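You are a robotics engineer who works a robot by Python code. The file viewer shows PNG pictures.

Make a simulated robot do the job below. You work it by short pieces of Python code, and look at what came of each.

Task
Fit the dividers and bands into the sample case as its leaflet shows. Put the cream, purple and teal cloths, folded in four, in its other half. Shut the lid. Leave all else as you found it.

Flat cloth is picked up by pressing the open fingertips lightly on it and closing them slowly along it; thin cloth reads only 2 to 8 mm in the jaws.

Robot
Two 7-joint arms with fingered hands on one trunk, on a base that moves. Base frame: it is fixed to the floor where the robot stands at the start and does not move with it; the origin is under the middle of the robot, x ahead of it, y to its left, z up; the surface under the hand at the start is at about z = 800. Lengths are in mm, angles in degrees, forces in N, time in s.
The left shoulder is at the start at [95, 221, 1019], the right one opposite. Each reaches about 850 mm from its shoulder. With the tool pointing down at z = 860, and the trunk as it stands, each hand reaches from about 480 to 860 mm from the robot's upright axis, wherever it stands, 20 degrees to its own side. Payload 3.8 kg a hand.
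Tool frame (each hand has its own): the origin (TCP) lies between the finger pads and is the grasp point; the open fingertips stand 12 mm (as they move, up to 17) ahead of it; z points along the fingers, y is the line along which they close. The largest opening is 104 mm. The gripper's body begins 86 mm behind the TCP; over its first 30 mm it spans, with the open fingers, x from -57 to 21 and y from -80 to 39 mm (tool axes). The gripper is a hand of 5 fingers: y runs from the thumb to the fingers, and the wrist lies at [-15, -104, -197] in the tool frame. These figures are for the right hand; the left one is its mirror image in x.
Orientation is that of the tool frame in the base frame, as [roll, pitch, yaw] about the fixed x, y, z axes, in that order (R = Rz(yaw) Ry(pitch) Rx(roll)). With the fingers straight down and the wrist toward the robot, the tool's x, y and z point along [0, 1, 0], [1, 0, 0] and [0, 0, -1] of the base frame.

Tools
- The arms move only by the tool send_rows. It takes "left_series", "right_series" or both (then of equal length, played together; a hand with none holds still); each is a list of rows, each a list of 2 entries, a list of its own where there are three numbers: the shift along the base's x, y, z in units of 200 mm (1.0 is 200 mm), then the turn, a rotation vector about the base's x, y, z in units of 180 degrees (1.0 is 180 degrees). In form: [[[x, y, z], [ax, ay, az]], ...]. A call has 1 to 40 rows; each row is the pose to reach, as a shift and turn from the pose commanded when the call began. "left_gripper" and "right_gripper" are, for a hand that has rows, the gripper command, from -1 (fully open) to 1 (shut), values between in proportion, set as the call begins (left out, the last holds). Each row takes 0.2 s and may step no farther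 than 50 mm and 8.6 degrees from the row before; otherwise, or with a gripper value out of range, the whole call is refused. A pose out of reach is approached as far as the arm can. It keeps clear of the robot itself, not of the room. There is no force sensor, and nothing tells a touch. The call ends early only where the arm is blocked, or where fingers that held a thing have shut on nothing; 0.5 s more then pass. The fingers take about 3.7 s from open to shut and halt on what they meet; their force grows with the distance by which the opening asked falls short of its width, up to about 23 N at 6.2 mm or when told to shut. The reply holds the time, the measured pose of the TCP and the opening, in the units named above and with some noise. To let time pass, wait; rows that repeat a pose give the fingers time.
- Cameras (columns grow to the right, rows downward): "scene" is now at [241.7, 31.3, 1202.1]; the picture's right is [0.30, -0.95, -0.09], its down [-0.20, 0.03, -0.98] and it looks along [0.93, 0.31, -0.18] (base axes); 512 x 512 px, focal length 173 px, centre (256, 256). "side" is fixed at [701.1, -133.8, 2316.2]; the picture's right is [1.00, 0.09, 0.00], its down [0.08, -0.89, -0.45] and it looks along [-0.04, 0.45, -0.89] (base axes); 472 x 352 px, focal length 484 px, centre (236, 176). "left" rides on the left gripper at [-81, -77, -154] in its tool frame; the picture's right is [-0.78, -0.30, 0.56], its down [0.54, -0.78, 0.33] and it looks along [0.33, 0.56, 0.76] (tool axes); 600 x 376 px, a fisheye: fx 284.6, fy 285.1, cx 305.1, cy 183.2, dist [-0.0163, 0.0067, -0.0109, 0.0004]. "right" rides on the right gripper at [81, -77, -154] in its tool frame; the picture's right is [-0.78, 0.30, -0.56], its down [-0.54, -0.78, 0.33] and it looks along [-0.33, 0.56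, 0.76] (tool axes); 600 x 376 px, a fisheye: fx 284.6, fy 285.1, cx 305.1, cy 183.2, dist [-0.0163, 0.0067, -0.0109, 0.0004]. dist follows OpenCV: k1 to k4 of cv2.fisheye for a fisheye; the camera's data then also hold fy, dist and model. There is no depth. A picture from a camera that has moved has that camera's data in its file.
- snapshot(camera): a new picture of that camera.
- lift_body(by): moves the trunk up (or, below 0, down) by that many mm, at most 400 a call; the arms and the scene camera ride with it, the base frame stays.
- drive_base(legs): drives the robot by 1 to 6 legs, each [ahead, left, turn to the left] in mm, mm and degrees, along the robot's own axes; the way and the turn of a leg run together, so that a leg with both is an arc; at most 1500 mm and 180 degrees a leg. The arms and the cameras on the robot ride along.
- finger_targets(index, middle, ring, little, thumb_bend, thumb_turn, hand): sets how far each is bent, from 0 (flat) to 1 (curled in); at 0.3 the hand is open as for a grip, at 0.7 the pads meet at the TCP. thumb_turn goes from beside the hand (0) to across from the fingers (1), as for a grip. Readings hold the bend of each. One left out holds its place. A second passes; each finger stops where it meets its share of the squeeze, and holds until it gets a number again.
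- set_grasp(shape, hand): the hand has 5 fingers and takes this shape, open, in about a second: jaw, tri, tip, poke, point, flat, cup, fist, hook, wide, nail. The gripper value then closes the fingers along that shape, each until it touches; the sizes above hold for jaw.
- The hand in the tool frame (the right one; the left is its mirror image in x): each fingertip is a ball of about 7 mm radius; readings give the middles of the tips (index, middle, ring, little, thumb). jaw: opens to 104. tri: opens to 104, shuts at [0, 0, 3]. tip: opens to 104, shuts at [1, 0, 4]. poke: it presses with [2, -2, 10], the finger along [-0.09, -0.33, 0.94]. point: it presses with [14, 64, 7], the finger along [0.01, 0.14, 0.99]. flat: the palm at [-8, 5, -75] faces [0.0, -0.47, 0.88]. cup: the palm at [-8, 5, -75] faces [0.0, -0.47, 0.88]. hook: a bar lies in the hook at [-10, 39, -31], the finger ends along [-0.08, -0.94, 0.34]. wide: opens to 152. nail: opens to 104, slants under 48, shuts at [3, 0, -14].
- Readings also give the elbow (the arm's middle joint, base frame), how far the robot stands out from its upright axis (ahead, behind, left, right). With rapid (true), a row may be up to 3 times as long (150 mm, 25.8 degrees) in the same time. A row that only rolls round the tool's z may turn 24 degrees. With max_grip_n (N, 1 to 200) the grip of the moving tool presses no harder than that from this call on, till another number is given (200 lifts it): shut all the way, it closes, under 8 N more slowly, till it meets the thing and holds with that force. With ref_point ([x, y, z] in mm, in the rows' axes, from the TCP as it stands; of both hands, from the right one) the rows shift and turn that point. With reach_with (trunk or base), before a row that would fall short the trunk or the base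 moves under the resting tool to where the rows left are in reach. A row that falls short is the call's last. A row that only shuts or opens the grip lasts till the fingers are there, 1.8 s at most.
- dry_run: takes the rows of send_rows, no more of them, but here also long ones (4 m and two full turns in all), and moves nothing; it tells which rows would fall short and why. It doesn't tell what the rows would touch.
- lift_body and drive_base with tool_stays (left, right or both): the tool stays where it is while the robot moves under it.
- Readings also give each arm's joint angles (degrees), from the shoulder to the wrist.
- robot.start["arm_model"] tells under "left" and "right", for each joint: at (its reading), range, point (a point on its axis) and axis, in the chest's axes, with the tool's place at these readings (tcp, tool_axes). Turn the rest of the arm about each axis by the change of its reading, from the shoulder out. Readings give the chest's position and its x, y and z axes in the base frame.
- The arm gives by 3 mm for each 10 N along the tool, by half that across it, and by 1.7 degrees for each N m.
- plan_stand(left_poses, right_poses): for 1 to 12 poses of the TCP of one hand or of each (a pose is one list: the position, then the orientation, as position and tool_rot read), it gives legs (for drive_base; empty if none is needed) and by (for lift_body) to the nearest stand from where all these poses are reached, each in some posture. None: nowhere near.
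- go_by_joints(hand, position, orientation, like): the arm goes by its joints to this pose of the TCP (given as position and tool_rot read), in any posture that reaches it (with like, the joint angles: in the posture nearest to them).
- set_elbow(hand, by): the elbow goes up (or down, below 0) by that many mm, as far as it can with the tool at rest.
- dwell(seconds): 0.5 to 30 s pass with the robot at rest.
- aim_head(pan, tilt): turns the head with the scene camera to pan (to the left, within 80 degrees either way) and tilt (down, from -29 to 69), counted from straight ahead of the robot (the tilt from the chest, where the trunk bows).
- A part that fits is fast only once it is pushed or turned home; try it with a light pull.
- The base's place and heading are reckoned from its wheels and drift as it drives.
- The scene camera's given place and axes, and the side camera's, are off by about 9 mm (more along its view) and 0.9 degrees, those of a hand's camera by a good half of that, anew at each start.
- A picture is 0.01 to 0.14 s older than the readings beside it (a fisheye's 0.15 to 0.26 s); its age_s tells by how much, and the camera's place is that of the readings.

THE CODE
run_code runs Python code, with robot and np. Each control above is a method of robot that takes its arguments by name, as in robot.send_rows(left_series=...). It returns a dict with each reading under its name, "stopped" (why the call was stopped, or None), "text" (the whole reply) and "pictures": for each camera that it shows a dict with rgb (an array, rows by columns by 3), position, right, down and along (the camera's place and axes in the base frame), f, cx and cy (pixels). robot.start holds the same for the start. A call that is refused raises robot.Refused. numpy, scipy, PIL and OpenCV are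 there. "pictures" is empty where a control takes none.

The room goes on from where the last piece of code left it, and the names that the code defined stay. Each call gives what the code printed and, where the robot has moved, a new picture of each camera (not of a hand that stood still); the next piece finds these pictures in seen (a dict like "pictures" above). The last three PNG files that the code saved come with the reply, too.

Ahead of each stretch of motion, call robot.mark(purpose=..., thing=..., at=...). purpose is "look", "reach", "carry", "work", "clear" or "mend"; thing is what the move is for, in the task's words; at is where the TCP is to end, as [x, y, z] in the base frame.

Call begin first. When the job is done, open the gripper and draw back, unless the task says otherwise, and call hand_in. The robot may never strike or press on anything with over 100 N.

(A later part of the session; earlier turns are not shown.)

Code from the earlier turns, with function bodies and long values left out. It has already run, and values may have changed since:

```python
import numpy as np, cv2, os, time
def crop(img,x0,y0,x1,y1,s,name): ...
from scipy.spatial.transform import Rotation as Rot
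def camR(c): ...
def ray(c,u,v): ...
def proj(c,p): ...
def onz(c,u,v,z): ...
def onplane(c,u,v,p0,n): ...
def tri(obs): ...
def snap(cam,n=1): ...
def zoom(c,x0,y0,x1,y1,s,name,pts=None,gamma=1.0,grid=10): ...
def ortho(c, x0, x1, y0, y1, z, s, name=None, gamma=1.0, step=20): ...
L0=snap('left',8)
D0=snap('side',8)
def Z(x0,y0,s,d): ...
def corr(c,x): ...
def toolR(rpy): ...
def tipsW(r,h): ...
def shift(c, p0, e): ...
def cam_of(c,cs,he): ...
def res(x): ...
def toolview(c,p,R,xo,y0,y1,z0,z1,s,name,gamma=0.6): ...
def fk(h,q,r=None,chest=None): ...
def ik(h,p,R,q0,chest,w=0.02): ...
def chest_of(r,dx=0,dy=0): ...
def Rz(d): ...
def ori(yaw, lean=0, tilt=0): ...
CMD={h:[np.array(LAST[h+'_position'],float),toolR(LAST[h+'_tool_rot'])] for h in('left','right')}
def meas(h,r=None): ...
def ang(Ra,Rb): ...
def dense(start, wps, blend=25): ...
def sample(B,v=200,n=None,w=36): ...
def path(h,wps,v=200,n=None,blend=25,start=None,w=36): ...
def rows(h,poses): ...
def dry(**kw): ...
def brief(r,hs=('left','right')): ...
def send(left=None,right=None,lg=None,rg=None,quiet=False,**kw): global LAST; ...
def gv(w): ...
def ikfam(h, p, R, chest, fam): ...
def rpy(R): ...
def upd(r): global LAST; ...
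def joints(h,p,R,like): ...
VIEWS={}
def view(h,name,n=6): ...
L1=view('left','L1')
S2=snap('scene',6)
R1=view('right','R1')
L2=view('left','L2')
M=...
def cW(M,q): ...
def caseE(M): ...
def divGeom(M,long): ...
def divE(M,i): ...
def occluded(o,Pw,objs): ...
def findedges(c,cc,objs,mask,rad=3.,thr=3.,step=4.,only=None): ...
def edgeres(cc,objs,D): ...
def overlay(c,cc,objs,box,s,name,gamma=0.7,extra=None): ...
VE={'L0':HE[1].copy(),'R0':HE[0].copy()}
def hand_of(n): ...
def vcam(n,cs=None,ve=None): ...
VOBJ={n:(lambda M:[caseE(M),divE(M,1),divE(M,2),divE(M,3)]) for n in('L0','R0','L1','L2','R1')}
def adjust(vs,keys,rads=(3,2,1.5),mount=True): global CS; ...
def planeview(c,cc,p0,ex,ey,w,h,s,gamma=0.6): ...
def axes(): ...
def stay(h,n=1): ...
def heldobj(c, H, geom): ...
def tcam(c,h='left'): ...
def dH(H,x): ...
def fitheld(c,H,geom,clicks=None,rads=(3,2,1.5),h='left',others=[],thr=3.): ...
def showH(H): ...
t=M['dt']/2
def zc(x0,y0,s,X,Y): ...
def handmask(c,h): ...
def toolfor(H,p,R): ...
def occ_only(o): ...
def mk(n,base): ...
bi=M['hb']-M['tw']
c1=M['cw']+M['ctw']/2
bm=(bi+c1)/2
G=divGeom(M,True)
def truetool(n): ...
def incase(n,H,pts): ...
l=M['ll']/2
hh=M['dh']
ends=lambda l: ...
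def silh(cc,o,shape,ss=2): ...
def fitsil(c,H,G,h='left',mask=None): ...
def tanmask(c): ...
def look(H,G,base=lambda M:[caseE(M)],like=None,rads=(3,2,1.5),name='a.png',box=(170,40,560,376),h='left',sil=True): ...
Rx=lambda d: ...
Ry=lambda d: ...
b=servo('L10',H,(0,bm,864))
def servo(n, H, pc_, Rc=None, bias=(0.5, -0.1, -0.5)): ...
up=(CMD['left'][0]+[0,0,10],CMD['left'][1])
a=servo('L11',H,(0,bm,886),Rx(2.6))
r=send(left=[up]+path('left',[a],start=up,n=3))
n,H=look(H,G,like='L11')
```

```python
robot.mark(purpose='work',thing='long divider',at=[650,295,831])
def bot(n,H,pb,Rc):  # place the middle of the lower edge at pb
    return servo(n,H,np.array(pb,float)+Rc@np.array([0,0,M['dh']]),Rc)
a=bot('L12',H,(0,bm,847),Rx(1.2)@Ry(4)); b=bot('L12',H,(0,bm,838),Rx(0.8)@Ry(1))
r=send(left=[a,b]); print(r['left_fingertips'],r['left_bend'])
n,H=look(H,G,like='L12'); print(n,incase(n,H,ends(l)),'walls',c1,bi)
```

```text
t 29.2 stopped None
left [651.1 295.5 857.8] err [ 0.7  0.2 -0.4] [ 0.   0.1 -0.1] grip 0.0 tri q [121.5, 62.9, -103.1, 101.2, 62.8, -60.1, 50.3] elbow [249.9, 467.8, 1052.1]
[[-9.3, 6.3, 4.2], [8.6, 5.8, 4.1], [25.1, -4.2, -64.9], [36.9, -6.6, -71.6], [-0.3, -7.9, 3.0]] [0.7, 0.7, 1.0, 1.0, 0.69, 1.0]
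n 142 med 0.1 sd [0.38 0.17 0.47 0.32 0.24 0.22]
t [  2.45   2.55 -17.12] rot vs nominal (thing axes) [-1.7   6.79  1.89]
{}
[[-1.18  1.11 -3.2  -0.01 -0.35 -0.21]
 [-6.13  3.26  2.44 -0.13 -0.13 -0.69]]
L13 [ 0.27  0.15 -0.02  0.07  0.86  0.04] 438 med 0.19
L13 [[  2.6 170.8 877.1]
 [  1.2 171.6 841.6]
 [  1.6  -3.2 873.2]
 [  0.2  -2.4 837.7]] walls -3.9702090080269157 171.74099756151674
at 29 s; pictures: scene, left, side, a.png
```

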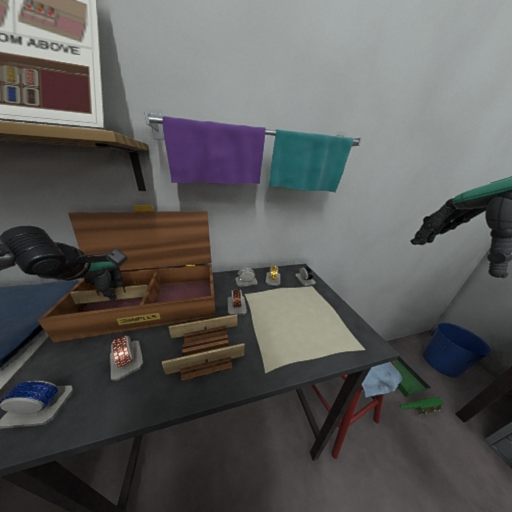

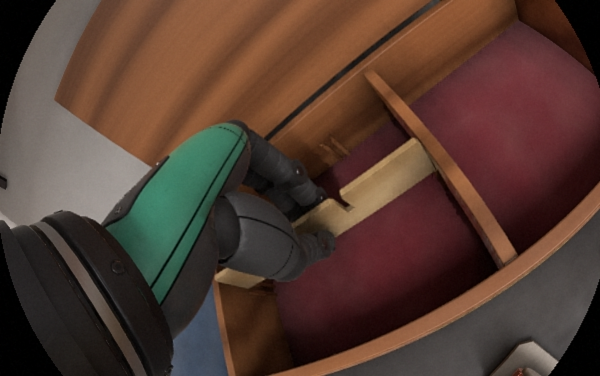

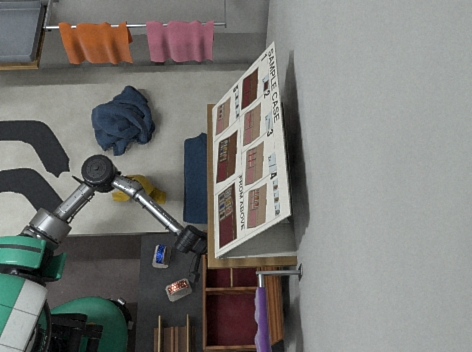

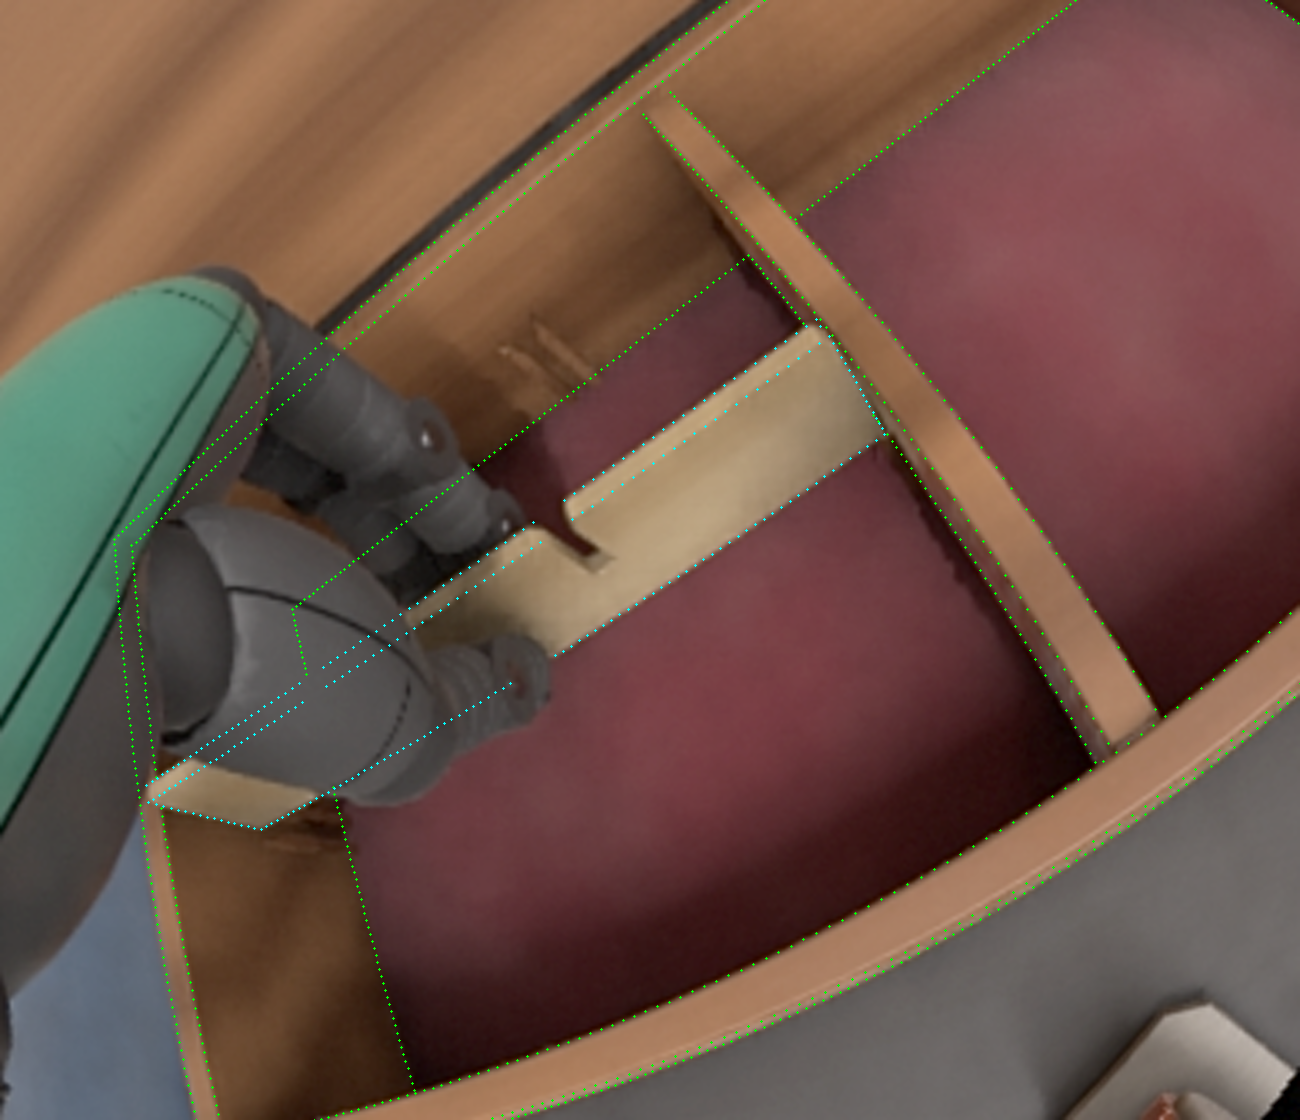

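```python
VE['L13']=VE['L12'].copy()
a=bot('L13',H,(0,bm,830),Rx(0.3)); b=bot('L13',H,(0,bm,808.5),Rx(0))
r=send(left=[a]+path('left',[b],start=a,n=5)); print(r['left_fingertips'],r['left_bend'])
n,H=look(H,G,like='L12'); print(n,incase(n,H,ends(l)),'walls',c1,bi)
```

```text
t 30.9 stopped None
left [650.7 295.  829.1] err [ 1.  -0.1 -0. ] [0.3 0.2 0.1] grip 0.0 tri q [118.0, 63.9, -103.8, 102.6, 57.8, -56.6, 54.7] elbow [247.9, 470.9, 1041.0]
[[-9.3, 6.3, 4.2], [8.6, 5.8, 4.1], [25.1, -4.2, -64.9], [36.9, -6.6, -71.6], [-0.3, -7.9, 3.0]] [0.7, 0.7, 1.0, 1.0, 0.7, 1.0]
n 142 med 0.09 sd [0.46 0.18 0.54 0.35 0.27 0.25]
t [  4.19   4.72 -13.69] rot vs nominal (thing axes) [-2.26  7.58  1.9 ]
{}
[[-1.18  1.11 -3.2  -0.01 -0.35 -0.21]
 [-6.13  3.26  2.44 -0.13 -0.13 -0.69]]
L14 [-0.61  0.56 -1.54  0.05  0.17 -0.06] 378 med 0.26
L14 [[  2.6 172.9 841.4]
 [  1.9 172.8 805.9]
 [  3.   -1.1 842.3]
 [  2.3  -1.2 806.7]] walls -3.9702090080269157 171.74099756151674
at 31 s; pictures: scene, left, side, a.png
```

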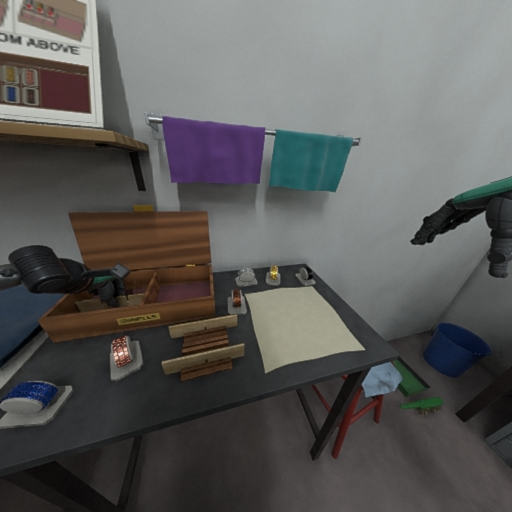

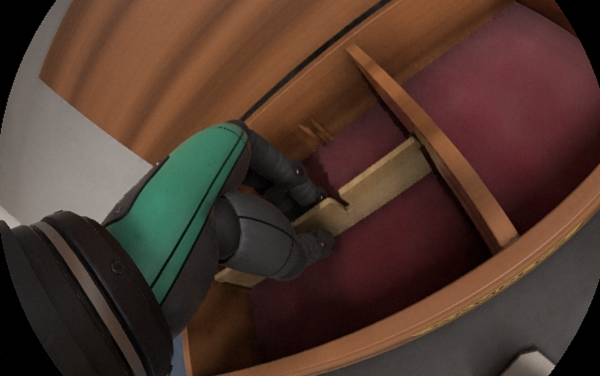

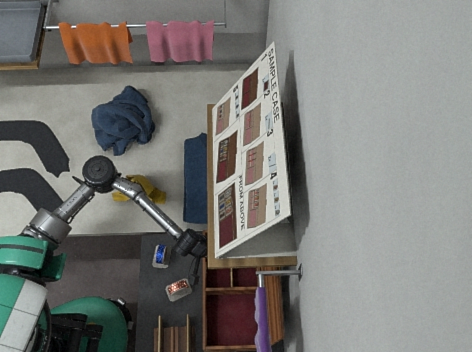

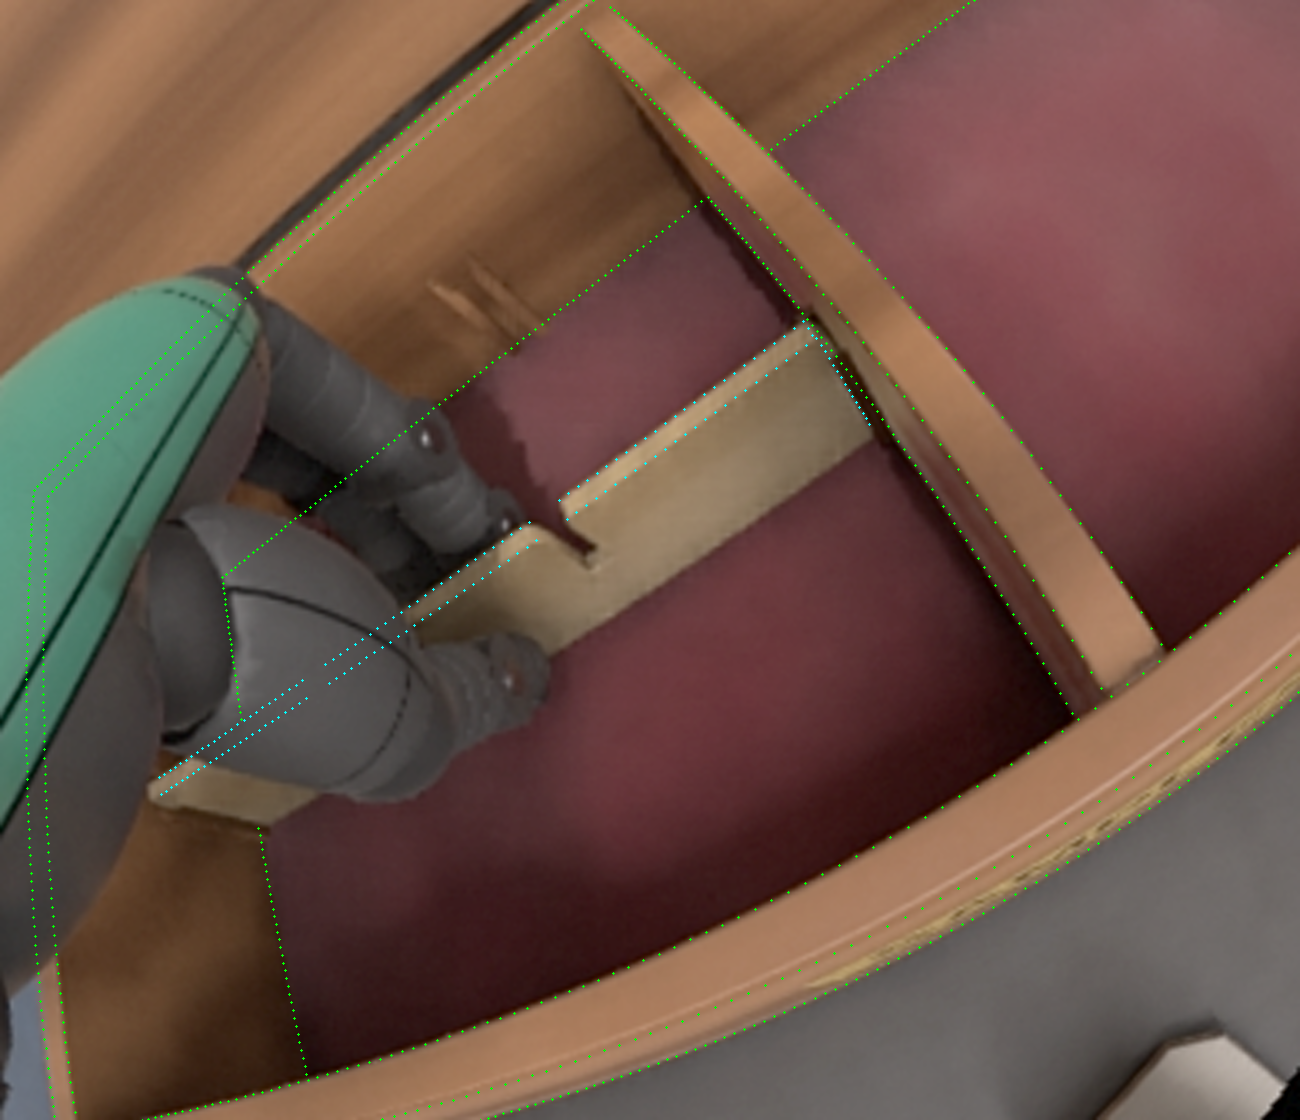

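```python
p,R=CMD['left']
r=send(left=[(p+[0,0,-1.5],R),(p+[0,0,-3],R)])
L15=view('left','L15'); zoom(L15,200,100,480,320,4.6,'a.png',gamma=0.7)
```

```text
t 31.4 stopped None
left [650.5 294.9 828.7] err [ 0.8 -0.2  2.6] [0.3 0.1 0.1] grip 0.0 tri q [117.8, 64.0, -103.8, 102.7, 57.6, -56.5, 54.8] elbow [247.9, 470.9, 1041.0]
at 31 s; pictures: scene, side, a.png
```

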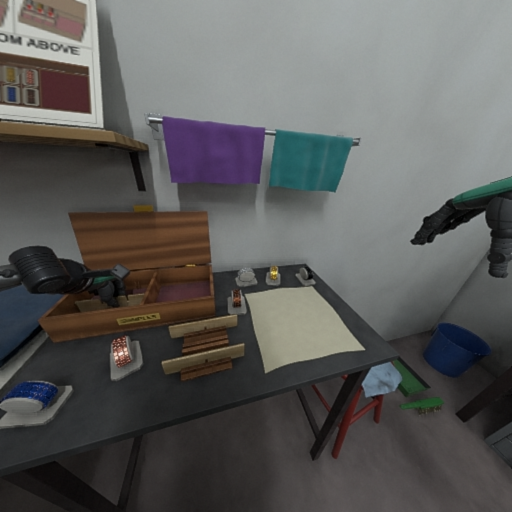

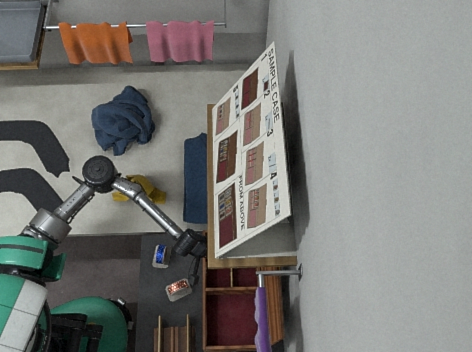

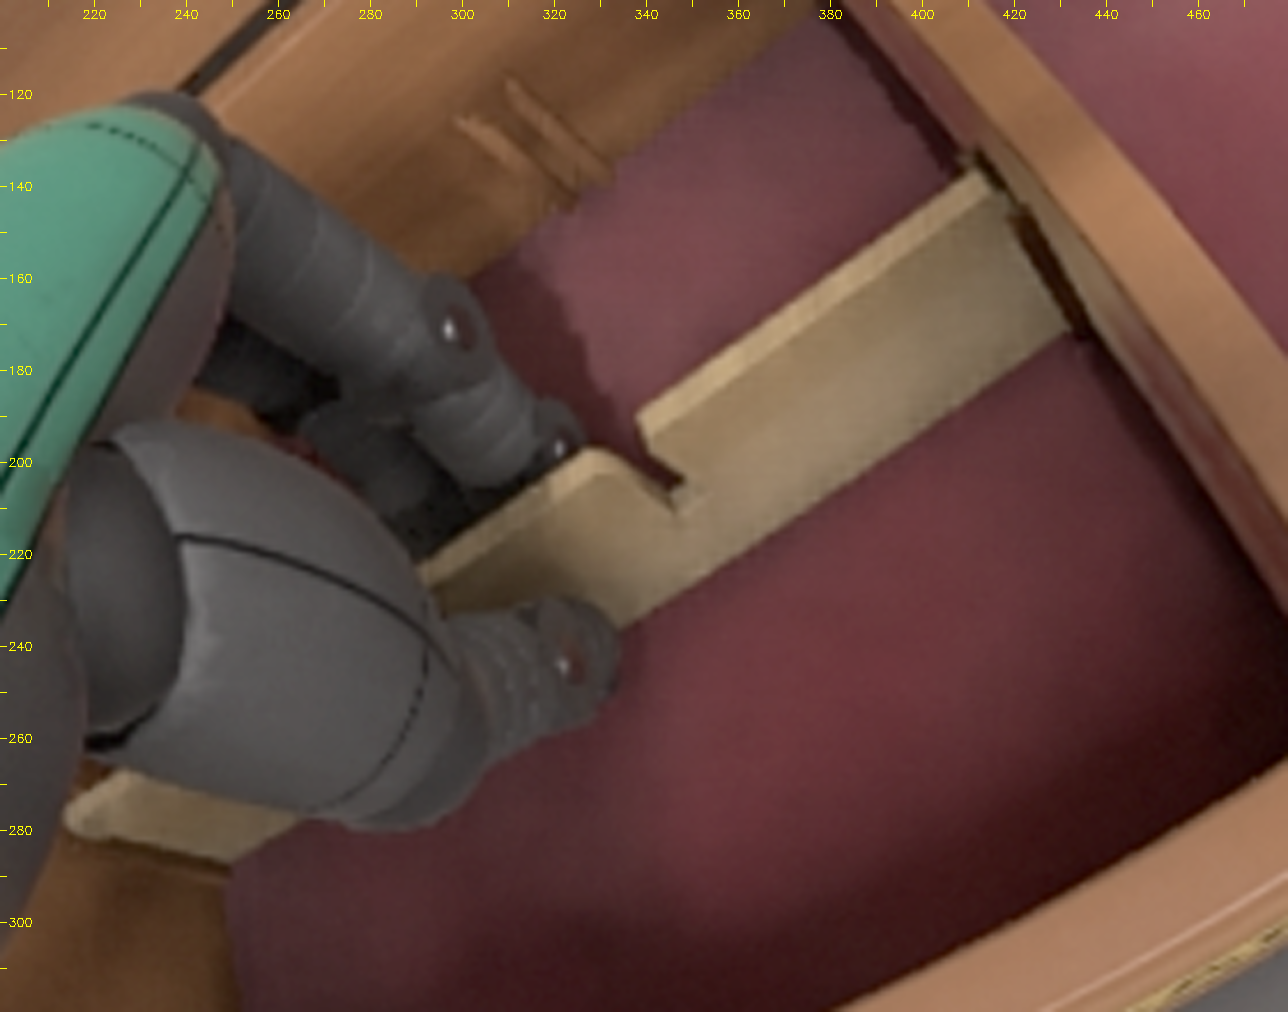

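```python
def intool(c,u,v,xo,h='left'):
    cc=tcam(c,h); p=onplane(cc,u,v,c['tp']+c['tR'][:,0]*xo,c['tR'][:,0]); return (p-c['tp'])@c['tR']
print('shut PIP',intool(L15,297.8,170.2,-19),'DIP',intool(L15,321.2,196.2,-17),'thumb DIP',intool(L15,323.5,244,-10))
print('26 PIP',intool(L2,293.7,155.9,-19),'DIP',intool(L2,316.2,180.4,-17),'thumb DIP',intool(L2,329,264.5,-10), 'PIP back',intool(L2,289,143.5,-15),intool(L2,299,155,-15))
print('open PIP',intool(L0,284.5,144.5,-17),'DIP',intool(L0,300,152.5,-15),'thumb DIP',intool(L0,340.5,301,-10))
# band stand model
BM=dict(bl=72.,bw=52.,bc=6.,bt=5.,ea=28.,eb=21.,ez=33.,ew=24.,ra=30.,rb=23.,rw=20.)
def bandGeom(m,n=24):
    a,b,c_,t=m['bl']/2,m['bw']/2,m['bc'],m['bt']
    P8=[(a,b-c_),(a-c_,b),(-a+c_,b),(-a,b-c_),(-a,-b+c_),(-a+c_,-b),(a-c_,-b),(a,-b+c_)]; E=[]
    for z in(0,t):
        for i in range(8): E.append(((*P8[i],z),(*P8[(i+1)%8],z)))
    th=np.linspace(0,2*np.pi,n+1)
    for (ea,eb,w) in((m['ea'],m['eb'],m['ew']),(m['ra'],m['rb'],m['rw'])):
        for s in(-w/2,w/2):
            for t0,t1 in zip(th[:-1],th[1:]): E.append(((ea*np.cos(t0),s,m['ez']+eb*np.sin(t0)),(ea*np.cos(t1),s,m['ez']+eb*np.sin(t1))))
    B=[((-a,-b+c_,0),(a,b-c_,t)),((-a+c_,-b,0),(a-c_,b,t))]
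    for u in np.radians([10,22,34,45,56,68,80]):
        B.append(((-m['ea']*np.cos(u),-m['ew']/2,m['ez']-m['eb']*np.sin(u)),(m['ea']*np.cos(u),m['ew']/2,m['ez']+m['eb']*np.sin(u))))
        B.append(((-m['ra']*np.cos(u),-m['rw']/2,m['ez']-m['rb']*np.sin(u)),(m['ra']*np.cos(u),m['rw']/2,m['ez']+m['rb']*np.sin(u))))
    return np.array(E,float),np.array(B,float)
M.update(BM)
BANDS=dict(rose=(497,208,32),blue=(425,307,90),brown=(634,-35,0),silver=(752,-76,95),gold=(762,-177,-17),black=(750,-298,0))
for k,v in BANDS.items(): M.update({k+'x':float(v[0]),k+'y':float(v[1]),k+'t':float(v[2])})
def bandE(M,k):
    E,B=bandGeom(M); return E,B,Rz(M[k+'t']),np.array([M[k+'x'],M[k+'y'],M['zt']])
overlay(L1,vcam('L1'),[bandE(M,k) for k in('brown','silver','gold')],(350,0,520,170),7,'a.png')
overlay(R1,vcam('R1'),[bandE(M,k) for k in('brown','silver','gold','black')],(70,0,270,130),6.4,'b.png')
overlay(L0,vcam('L0'),[bandE(M,k) for k in('rose','blue')],(440,140,560,275),7,'c.png')
```

```text
shut PIP [-19.   20.1 -36.3] DIP [-17.  12. -12.] thumb DIP [-10.  -19.3 -17.7]
26 PIP [-19.   32.7 -34.4] DIP [-17.   26.1  -9.4] thumb DIP [-10.  -32.1 -19.6] PIP back [-15.   52.1 -25.8] [-15.   46.5 -16.7]
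open PIP [-17.   42.6 -36.7] DIP [-15.   50.9 -13. ] thumb DIP [-10.  -53.7 -21.1]
at 31 s; pictures: a.png, b.png, c.png
```

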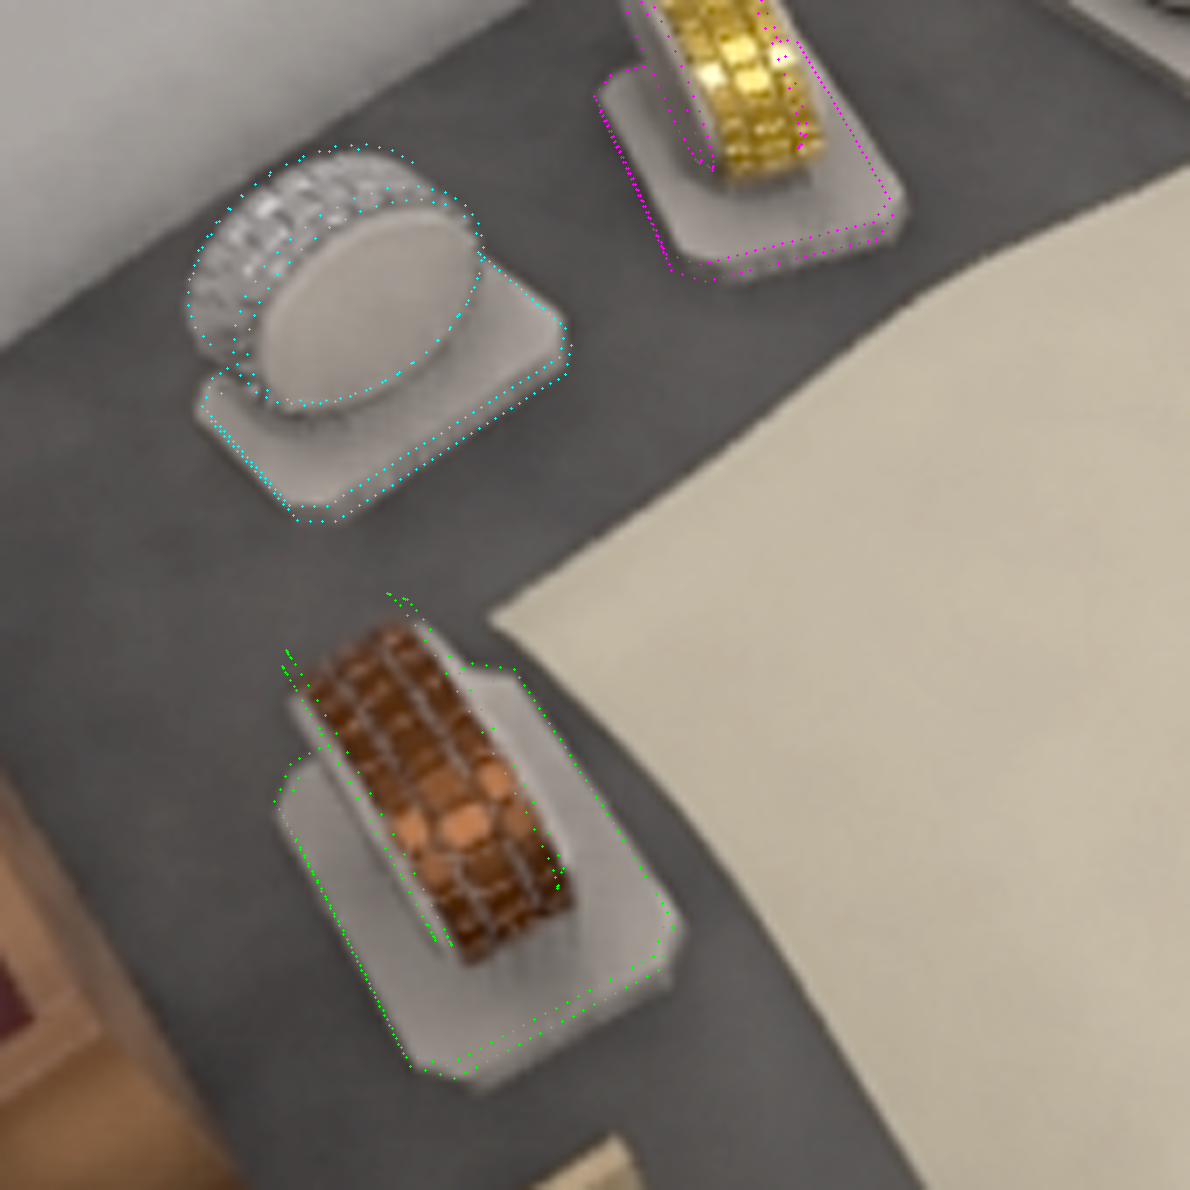

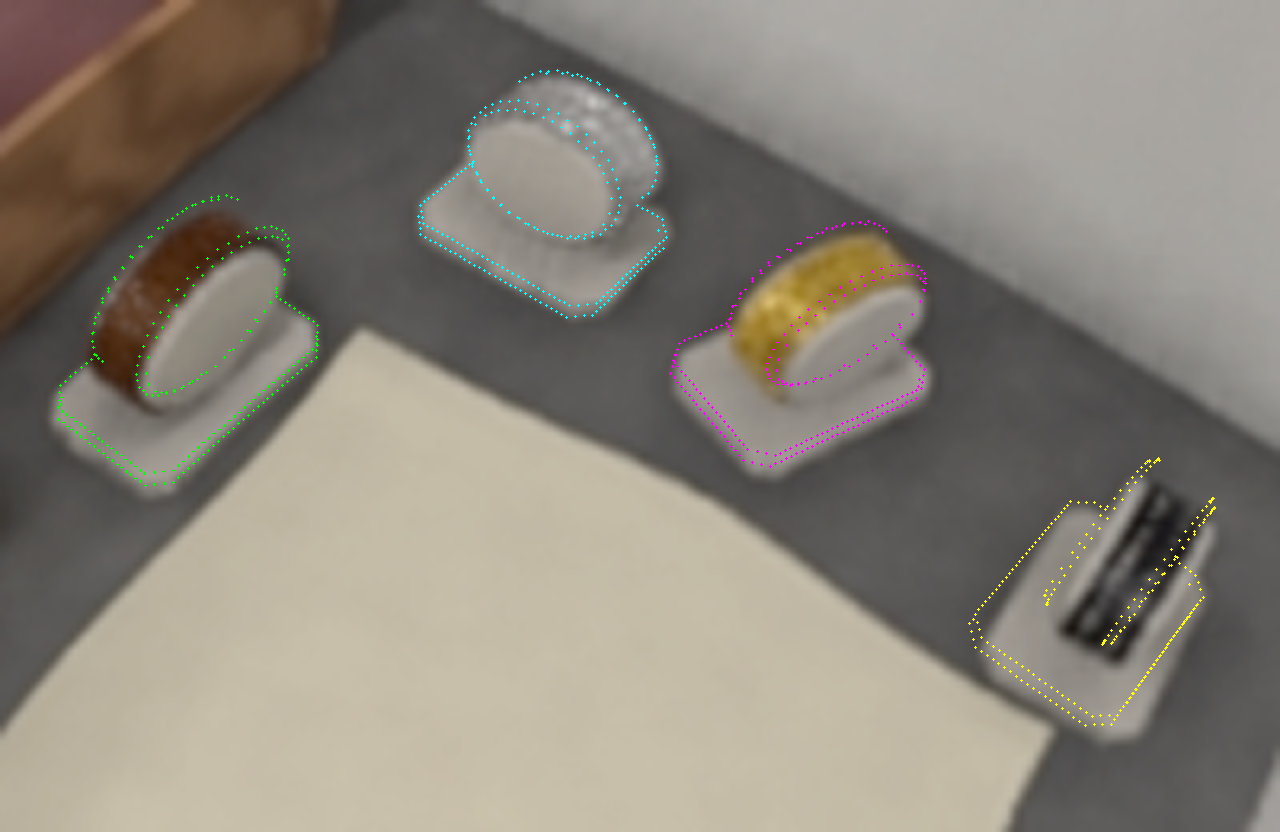

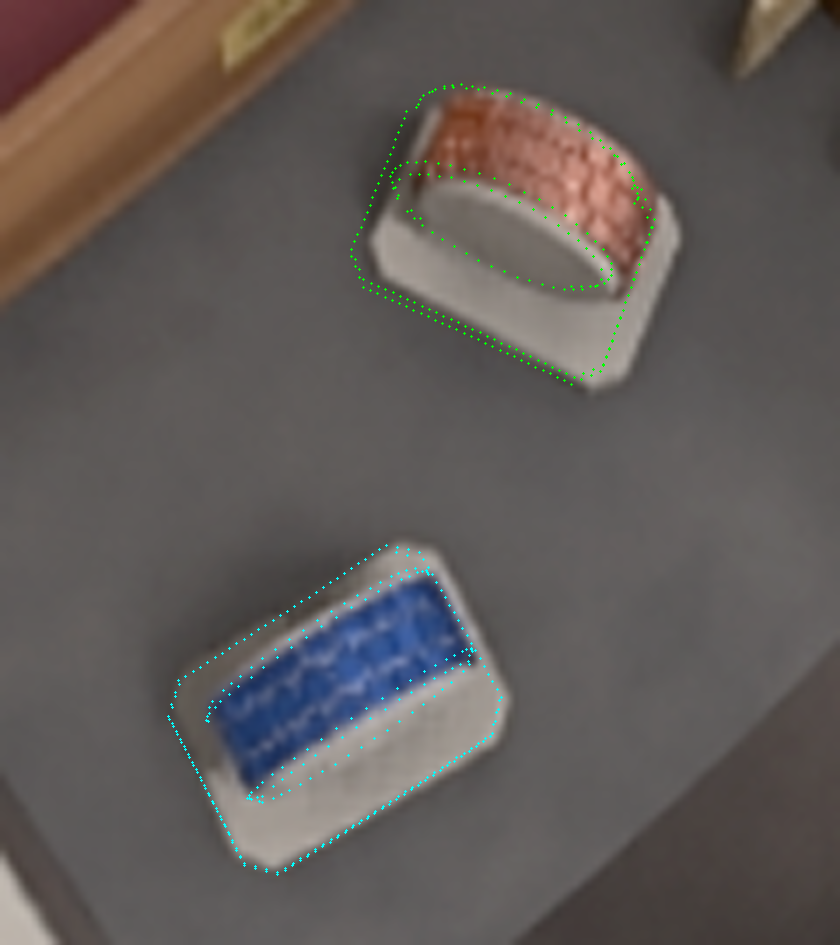

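```python
A_,B_,Z_=axes()
p,R=CMD['left']; p=p+[0,0,2.5]
robot.mark(purpose='clear',thing='long divider',at=[650,295,900])
send(left=[(p,R)]*2,lg=gv(20),max_grip_n=200,quiet=True)
pg=np.array([M['d1x'],M['d1y'],835.7])-24*B_; Rg=ori(6.5,0,5)
robot.mark(purpose='reach',thing='cross divider',at=pg.tolist())
ps=path('left',[(p+[0,0,80],R),([pg[0]-3,pg[1],905],Rg),(pg+[-1,0,20],Rg),(pg,Rg)],v=200,blend=15); print(len(ps),dry(left=ps))
r=send(left=ps); print(r['left_fingertips'])
n,_=look(None,None,base=lambda M:[caseE(M),divE(M,1),divE(M,3)],like='L3',box=(150,40,500,340))
```

```text
13 every row is in reach
left fingertips at the last pose, as now bent (base frame): [[565.0, 14.0, 833.0], [563.0, 31.0, 833.0], [535.0, 45.0, 898.0], [531.0, 56.0, 904.0], [531.0, 19.0, 831.0]]
t 35.5 stopped None
left [545.9  19.7 835.1] err [-1.9 -1.3 -0.6] [ 0.1 -0.6 -0.3] grip 19.1 tri q [120.9, 29.5, -102.5, 115.3, 55.1, -82.6, 96.8] elbow [358.0, 340.0, 1074.9]
[[-9.1, 16.9, 3.8], [7.4, 15.6, 3.2], [25.2, -7.5, -55.0], [35.6, -8.0, -62.4], [0.1, -18.2, 3.3]]
{}
[[-1.18  1.11 -3.2  -0.01 -0.35 -0.21]
 [-6.13  3.26  2.44 -0.13 -0.13 -0.69]]
L15 [-2.24  0.32 -1.19 -0.13 -0.38 -0.29] 264 med 0.3
at 36 s; pictures: scene, left, side, a.png
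```

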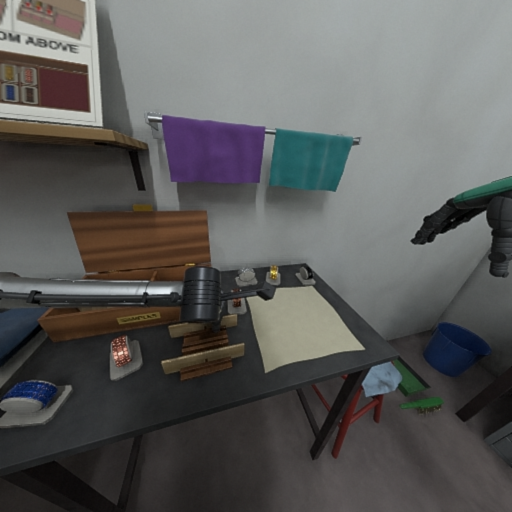

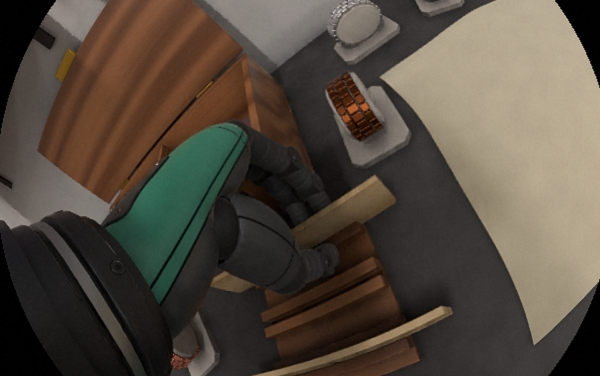

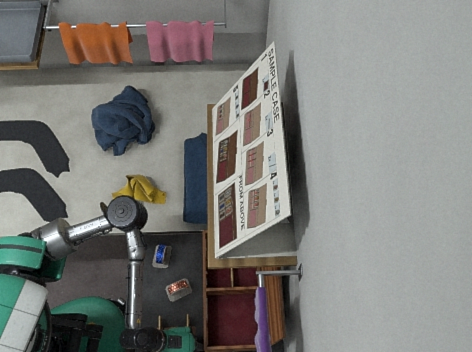

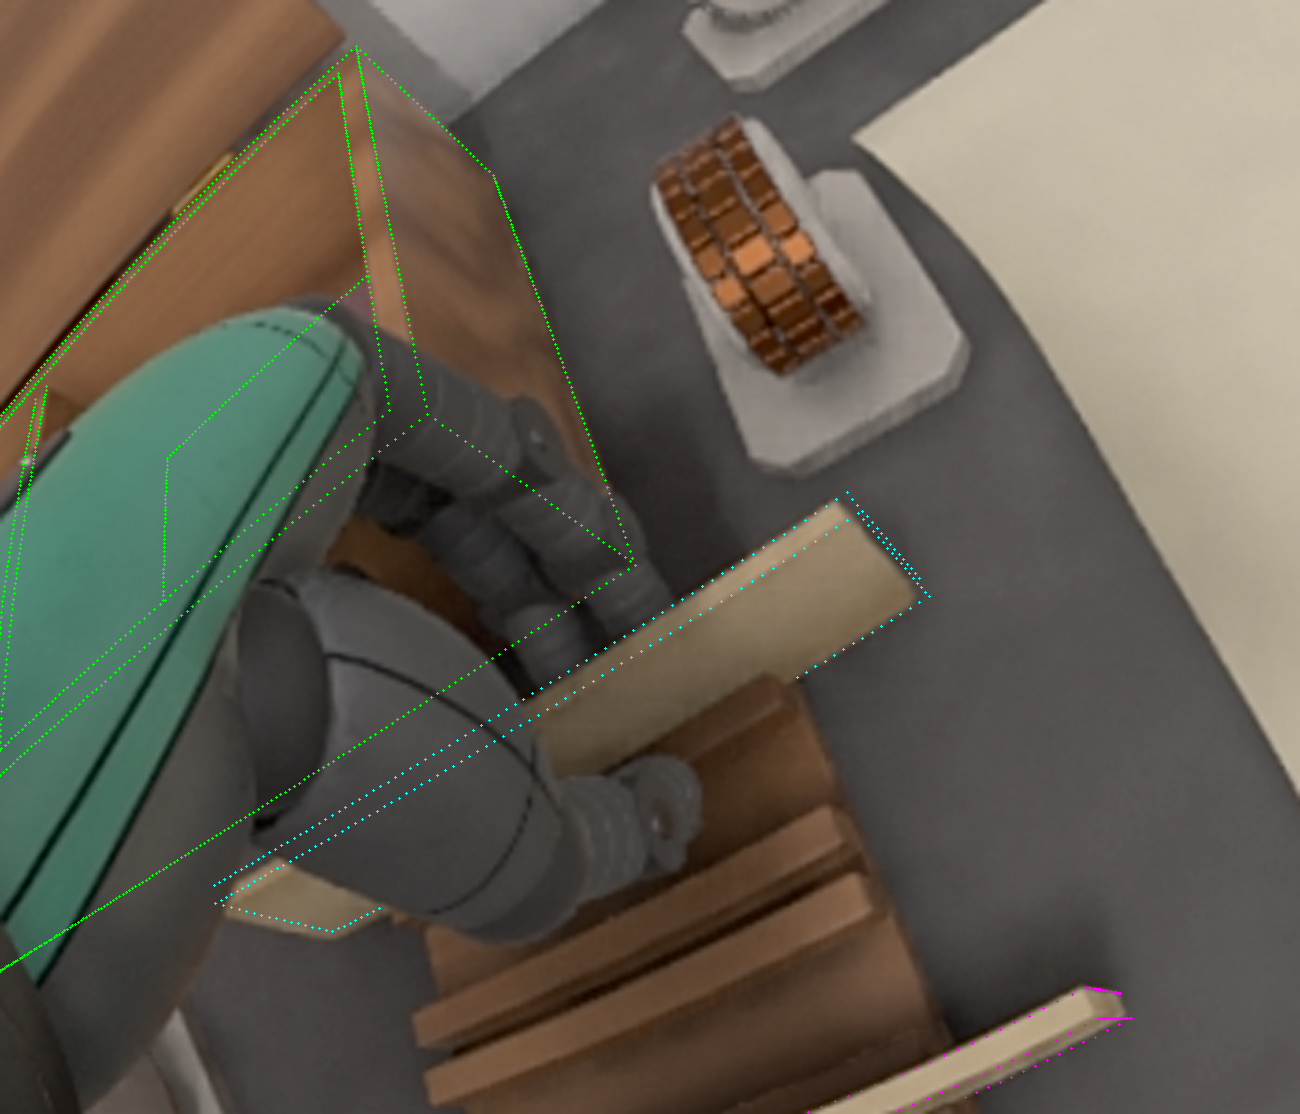

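```python
D1=snap('side',8); S4=snap('scene',8)
def flow(a,b,box):
    x0,y0,x1,y1=box; A=cv2.cvtColor(a['rgb'],cv2.COLOR_RGB2GRAY).astype(np.float32); B=cv2.cvtColor(b['rgb'],cv2.COLOR_RGB2GRAY).astype(np.float32)
    W=np.array([[1,0,x0],[0,1,y0]],np.float32)
    try: cc,W=cv2.findTransformECC(A[y0:y1,x0:x1],B,W,cv2.MOTION_TRANSLATION,(3,100,1e-5),None,1); return round(cc,3),np.round(W[:,2]-[x0,y0],2).tolist()
    except Exception as e: return None
print('side case FL',flow(D0,D1,(196,224,208,245)),'case FR',flow(D0,D1,(215,335,250,352)),'lid',flow(D0,D1,(272,325,290,350)),'blue',flow(D0,D1,(148,240,175,270)))
print('scene lidL',flow(S2,S4,(60,205,100,235)),'lidR',flow(S2,S4,(195,205,220,225)),'FL',flow(S2,S4,(35,322,70,345)),'rose',flow(S2,S4,(105,335,148,385)),'black',flow(S2,S4,(290,262,322,290)))
c=VIEWS['L15']; GX=divGeom(M,False)
p,R=meas('left'); Hx=(R.T@Rz(M['d1t']),R.T@(np.array([M['d1x'],M['d1y'],M['dz']])-p)); showH(Hx)
Hx=fitheld(c,Hx,GX,rads=(3,2,1.5)); showH(Hx)
overlay(c,tcam(c),[heldobj(c,Hx,GX)],(200,100,480,320),4.6,'a.png')
```

```text
side case FL (0.775, [-0.23, 0.1]) case FR (0.986, [0.89, -0.05]) lid (0.954, [0.66, -0.57]) blue (0.928, [0.07, 0.12])
scene lidL (0.559, [-2.52, -2.97]) lidR (0.649, [-0.54, -0.43]) FL (0.91, [-0.94, -0.82]) rose (0.943, [-0.79, -0.83]) black (0.992, [0.19, -0.9])
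t [25.07  2.72 -7.82] rot vs nominal (thing axes) [0.01 5.6  0.3 ]
n 87 med 0.21 sd [0.57 0.12 0.83 0.42 0.32 0.28]
t [25.58  2.46 -7.84] rot vs nominal (thing axes) [0.95 6.4  0.02]
at 36 s; pictures: a.png
```

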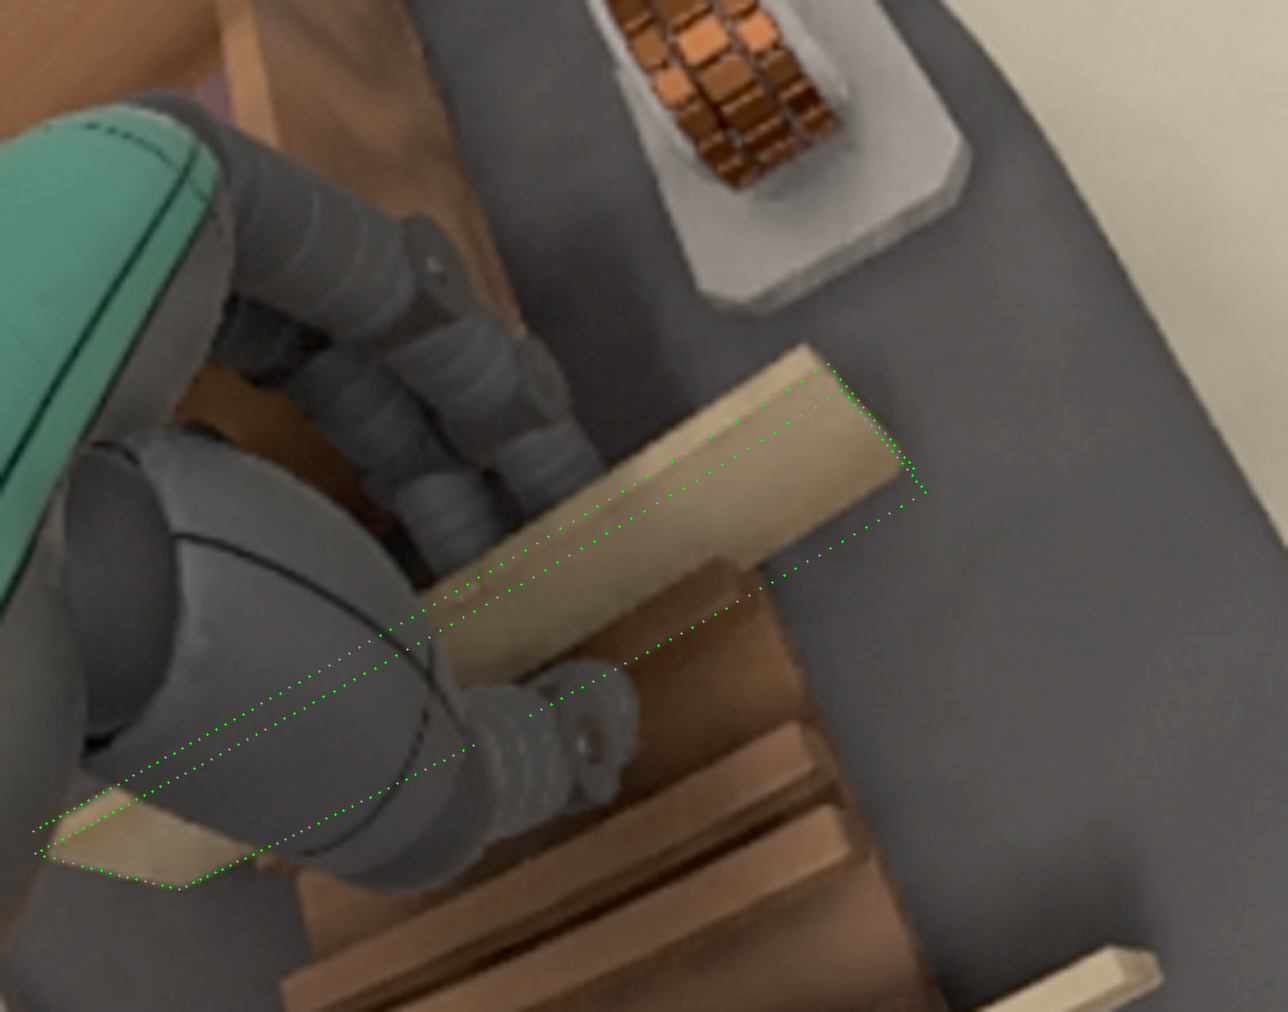

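```python
l2=M['lx']/2
cl=[((t,-l2,0),zc(200,100,4.6,806,343)),((-t,-l2,-hh),zc(200,100,4.6,905,467)),((-t,l2,-hh),zc(200,100,4.6,183,889)),((-t,l2,0),zc(200,100,4.6,48,853))]
Hx=fitheld(c,Hx,GX,cl,rads=(2,1.5,1.5)); showH(Hx)
overlay(c,tcam(c),[heldobj(c,Hx,GX)],(200,100,480,320),4.6,'a.png')
VOBJ['L15']=lambda M:[divE(M,1),divE(M,3)]; VE['L15']=np.zeros(6); adjust(['L15'],[],rads=(6,4,3,2),mount=False)
overlay(c,vcam('L15'),[caseE(M),divE(M,1),divE(M,3)],(100,20,500,376),3.2,'b.png')
```

```text
click res [ 0.2 -0.1 -0.3  0.2  0.6 -0.1 -0.5  0.1]
n 113 med 0.14 sd [0.47 0.11 0.66 0.34 0.27 0.22]
t [26.63  5.13 -6.65] rot vs nominal (thing axes) [0.51 6.33 1.77]
{}
[[-1.18  1.11 -3.2  -0.01 -0.35 -0.21]
 [-6.13  3.26  2.44 -0.13 -0.13 -0.69]]
L15 [-1.92 -1.62 -0.44  0.17 -0.11 -1.07] 106 med 0.17
at 36 s; pictures: a.png, b.png
```

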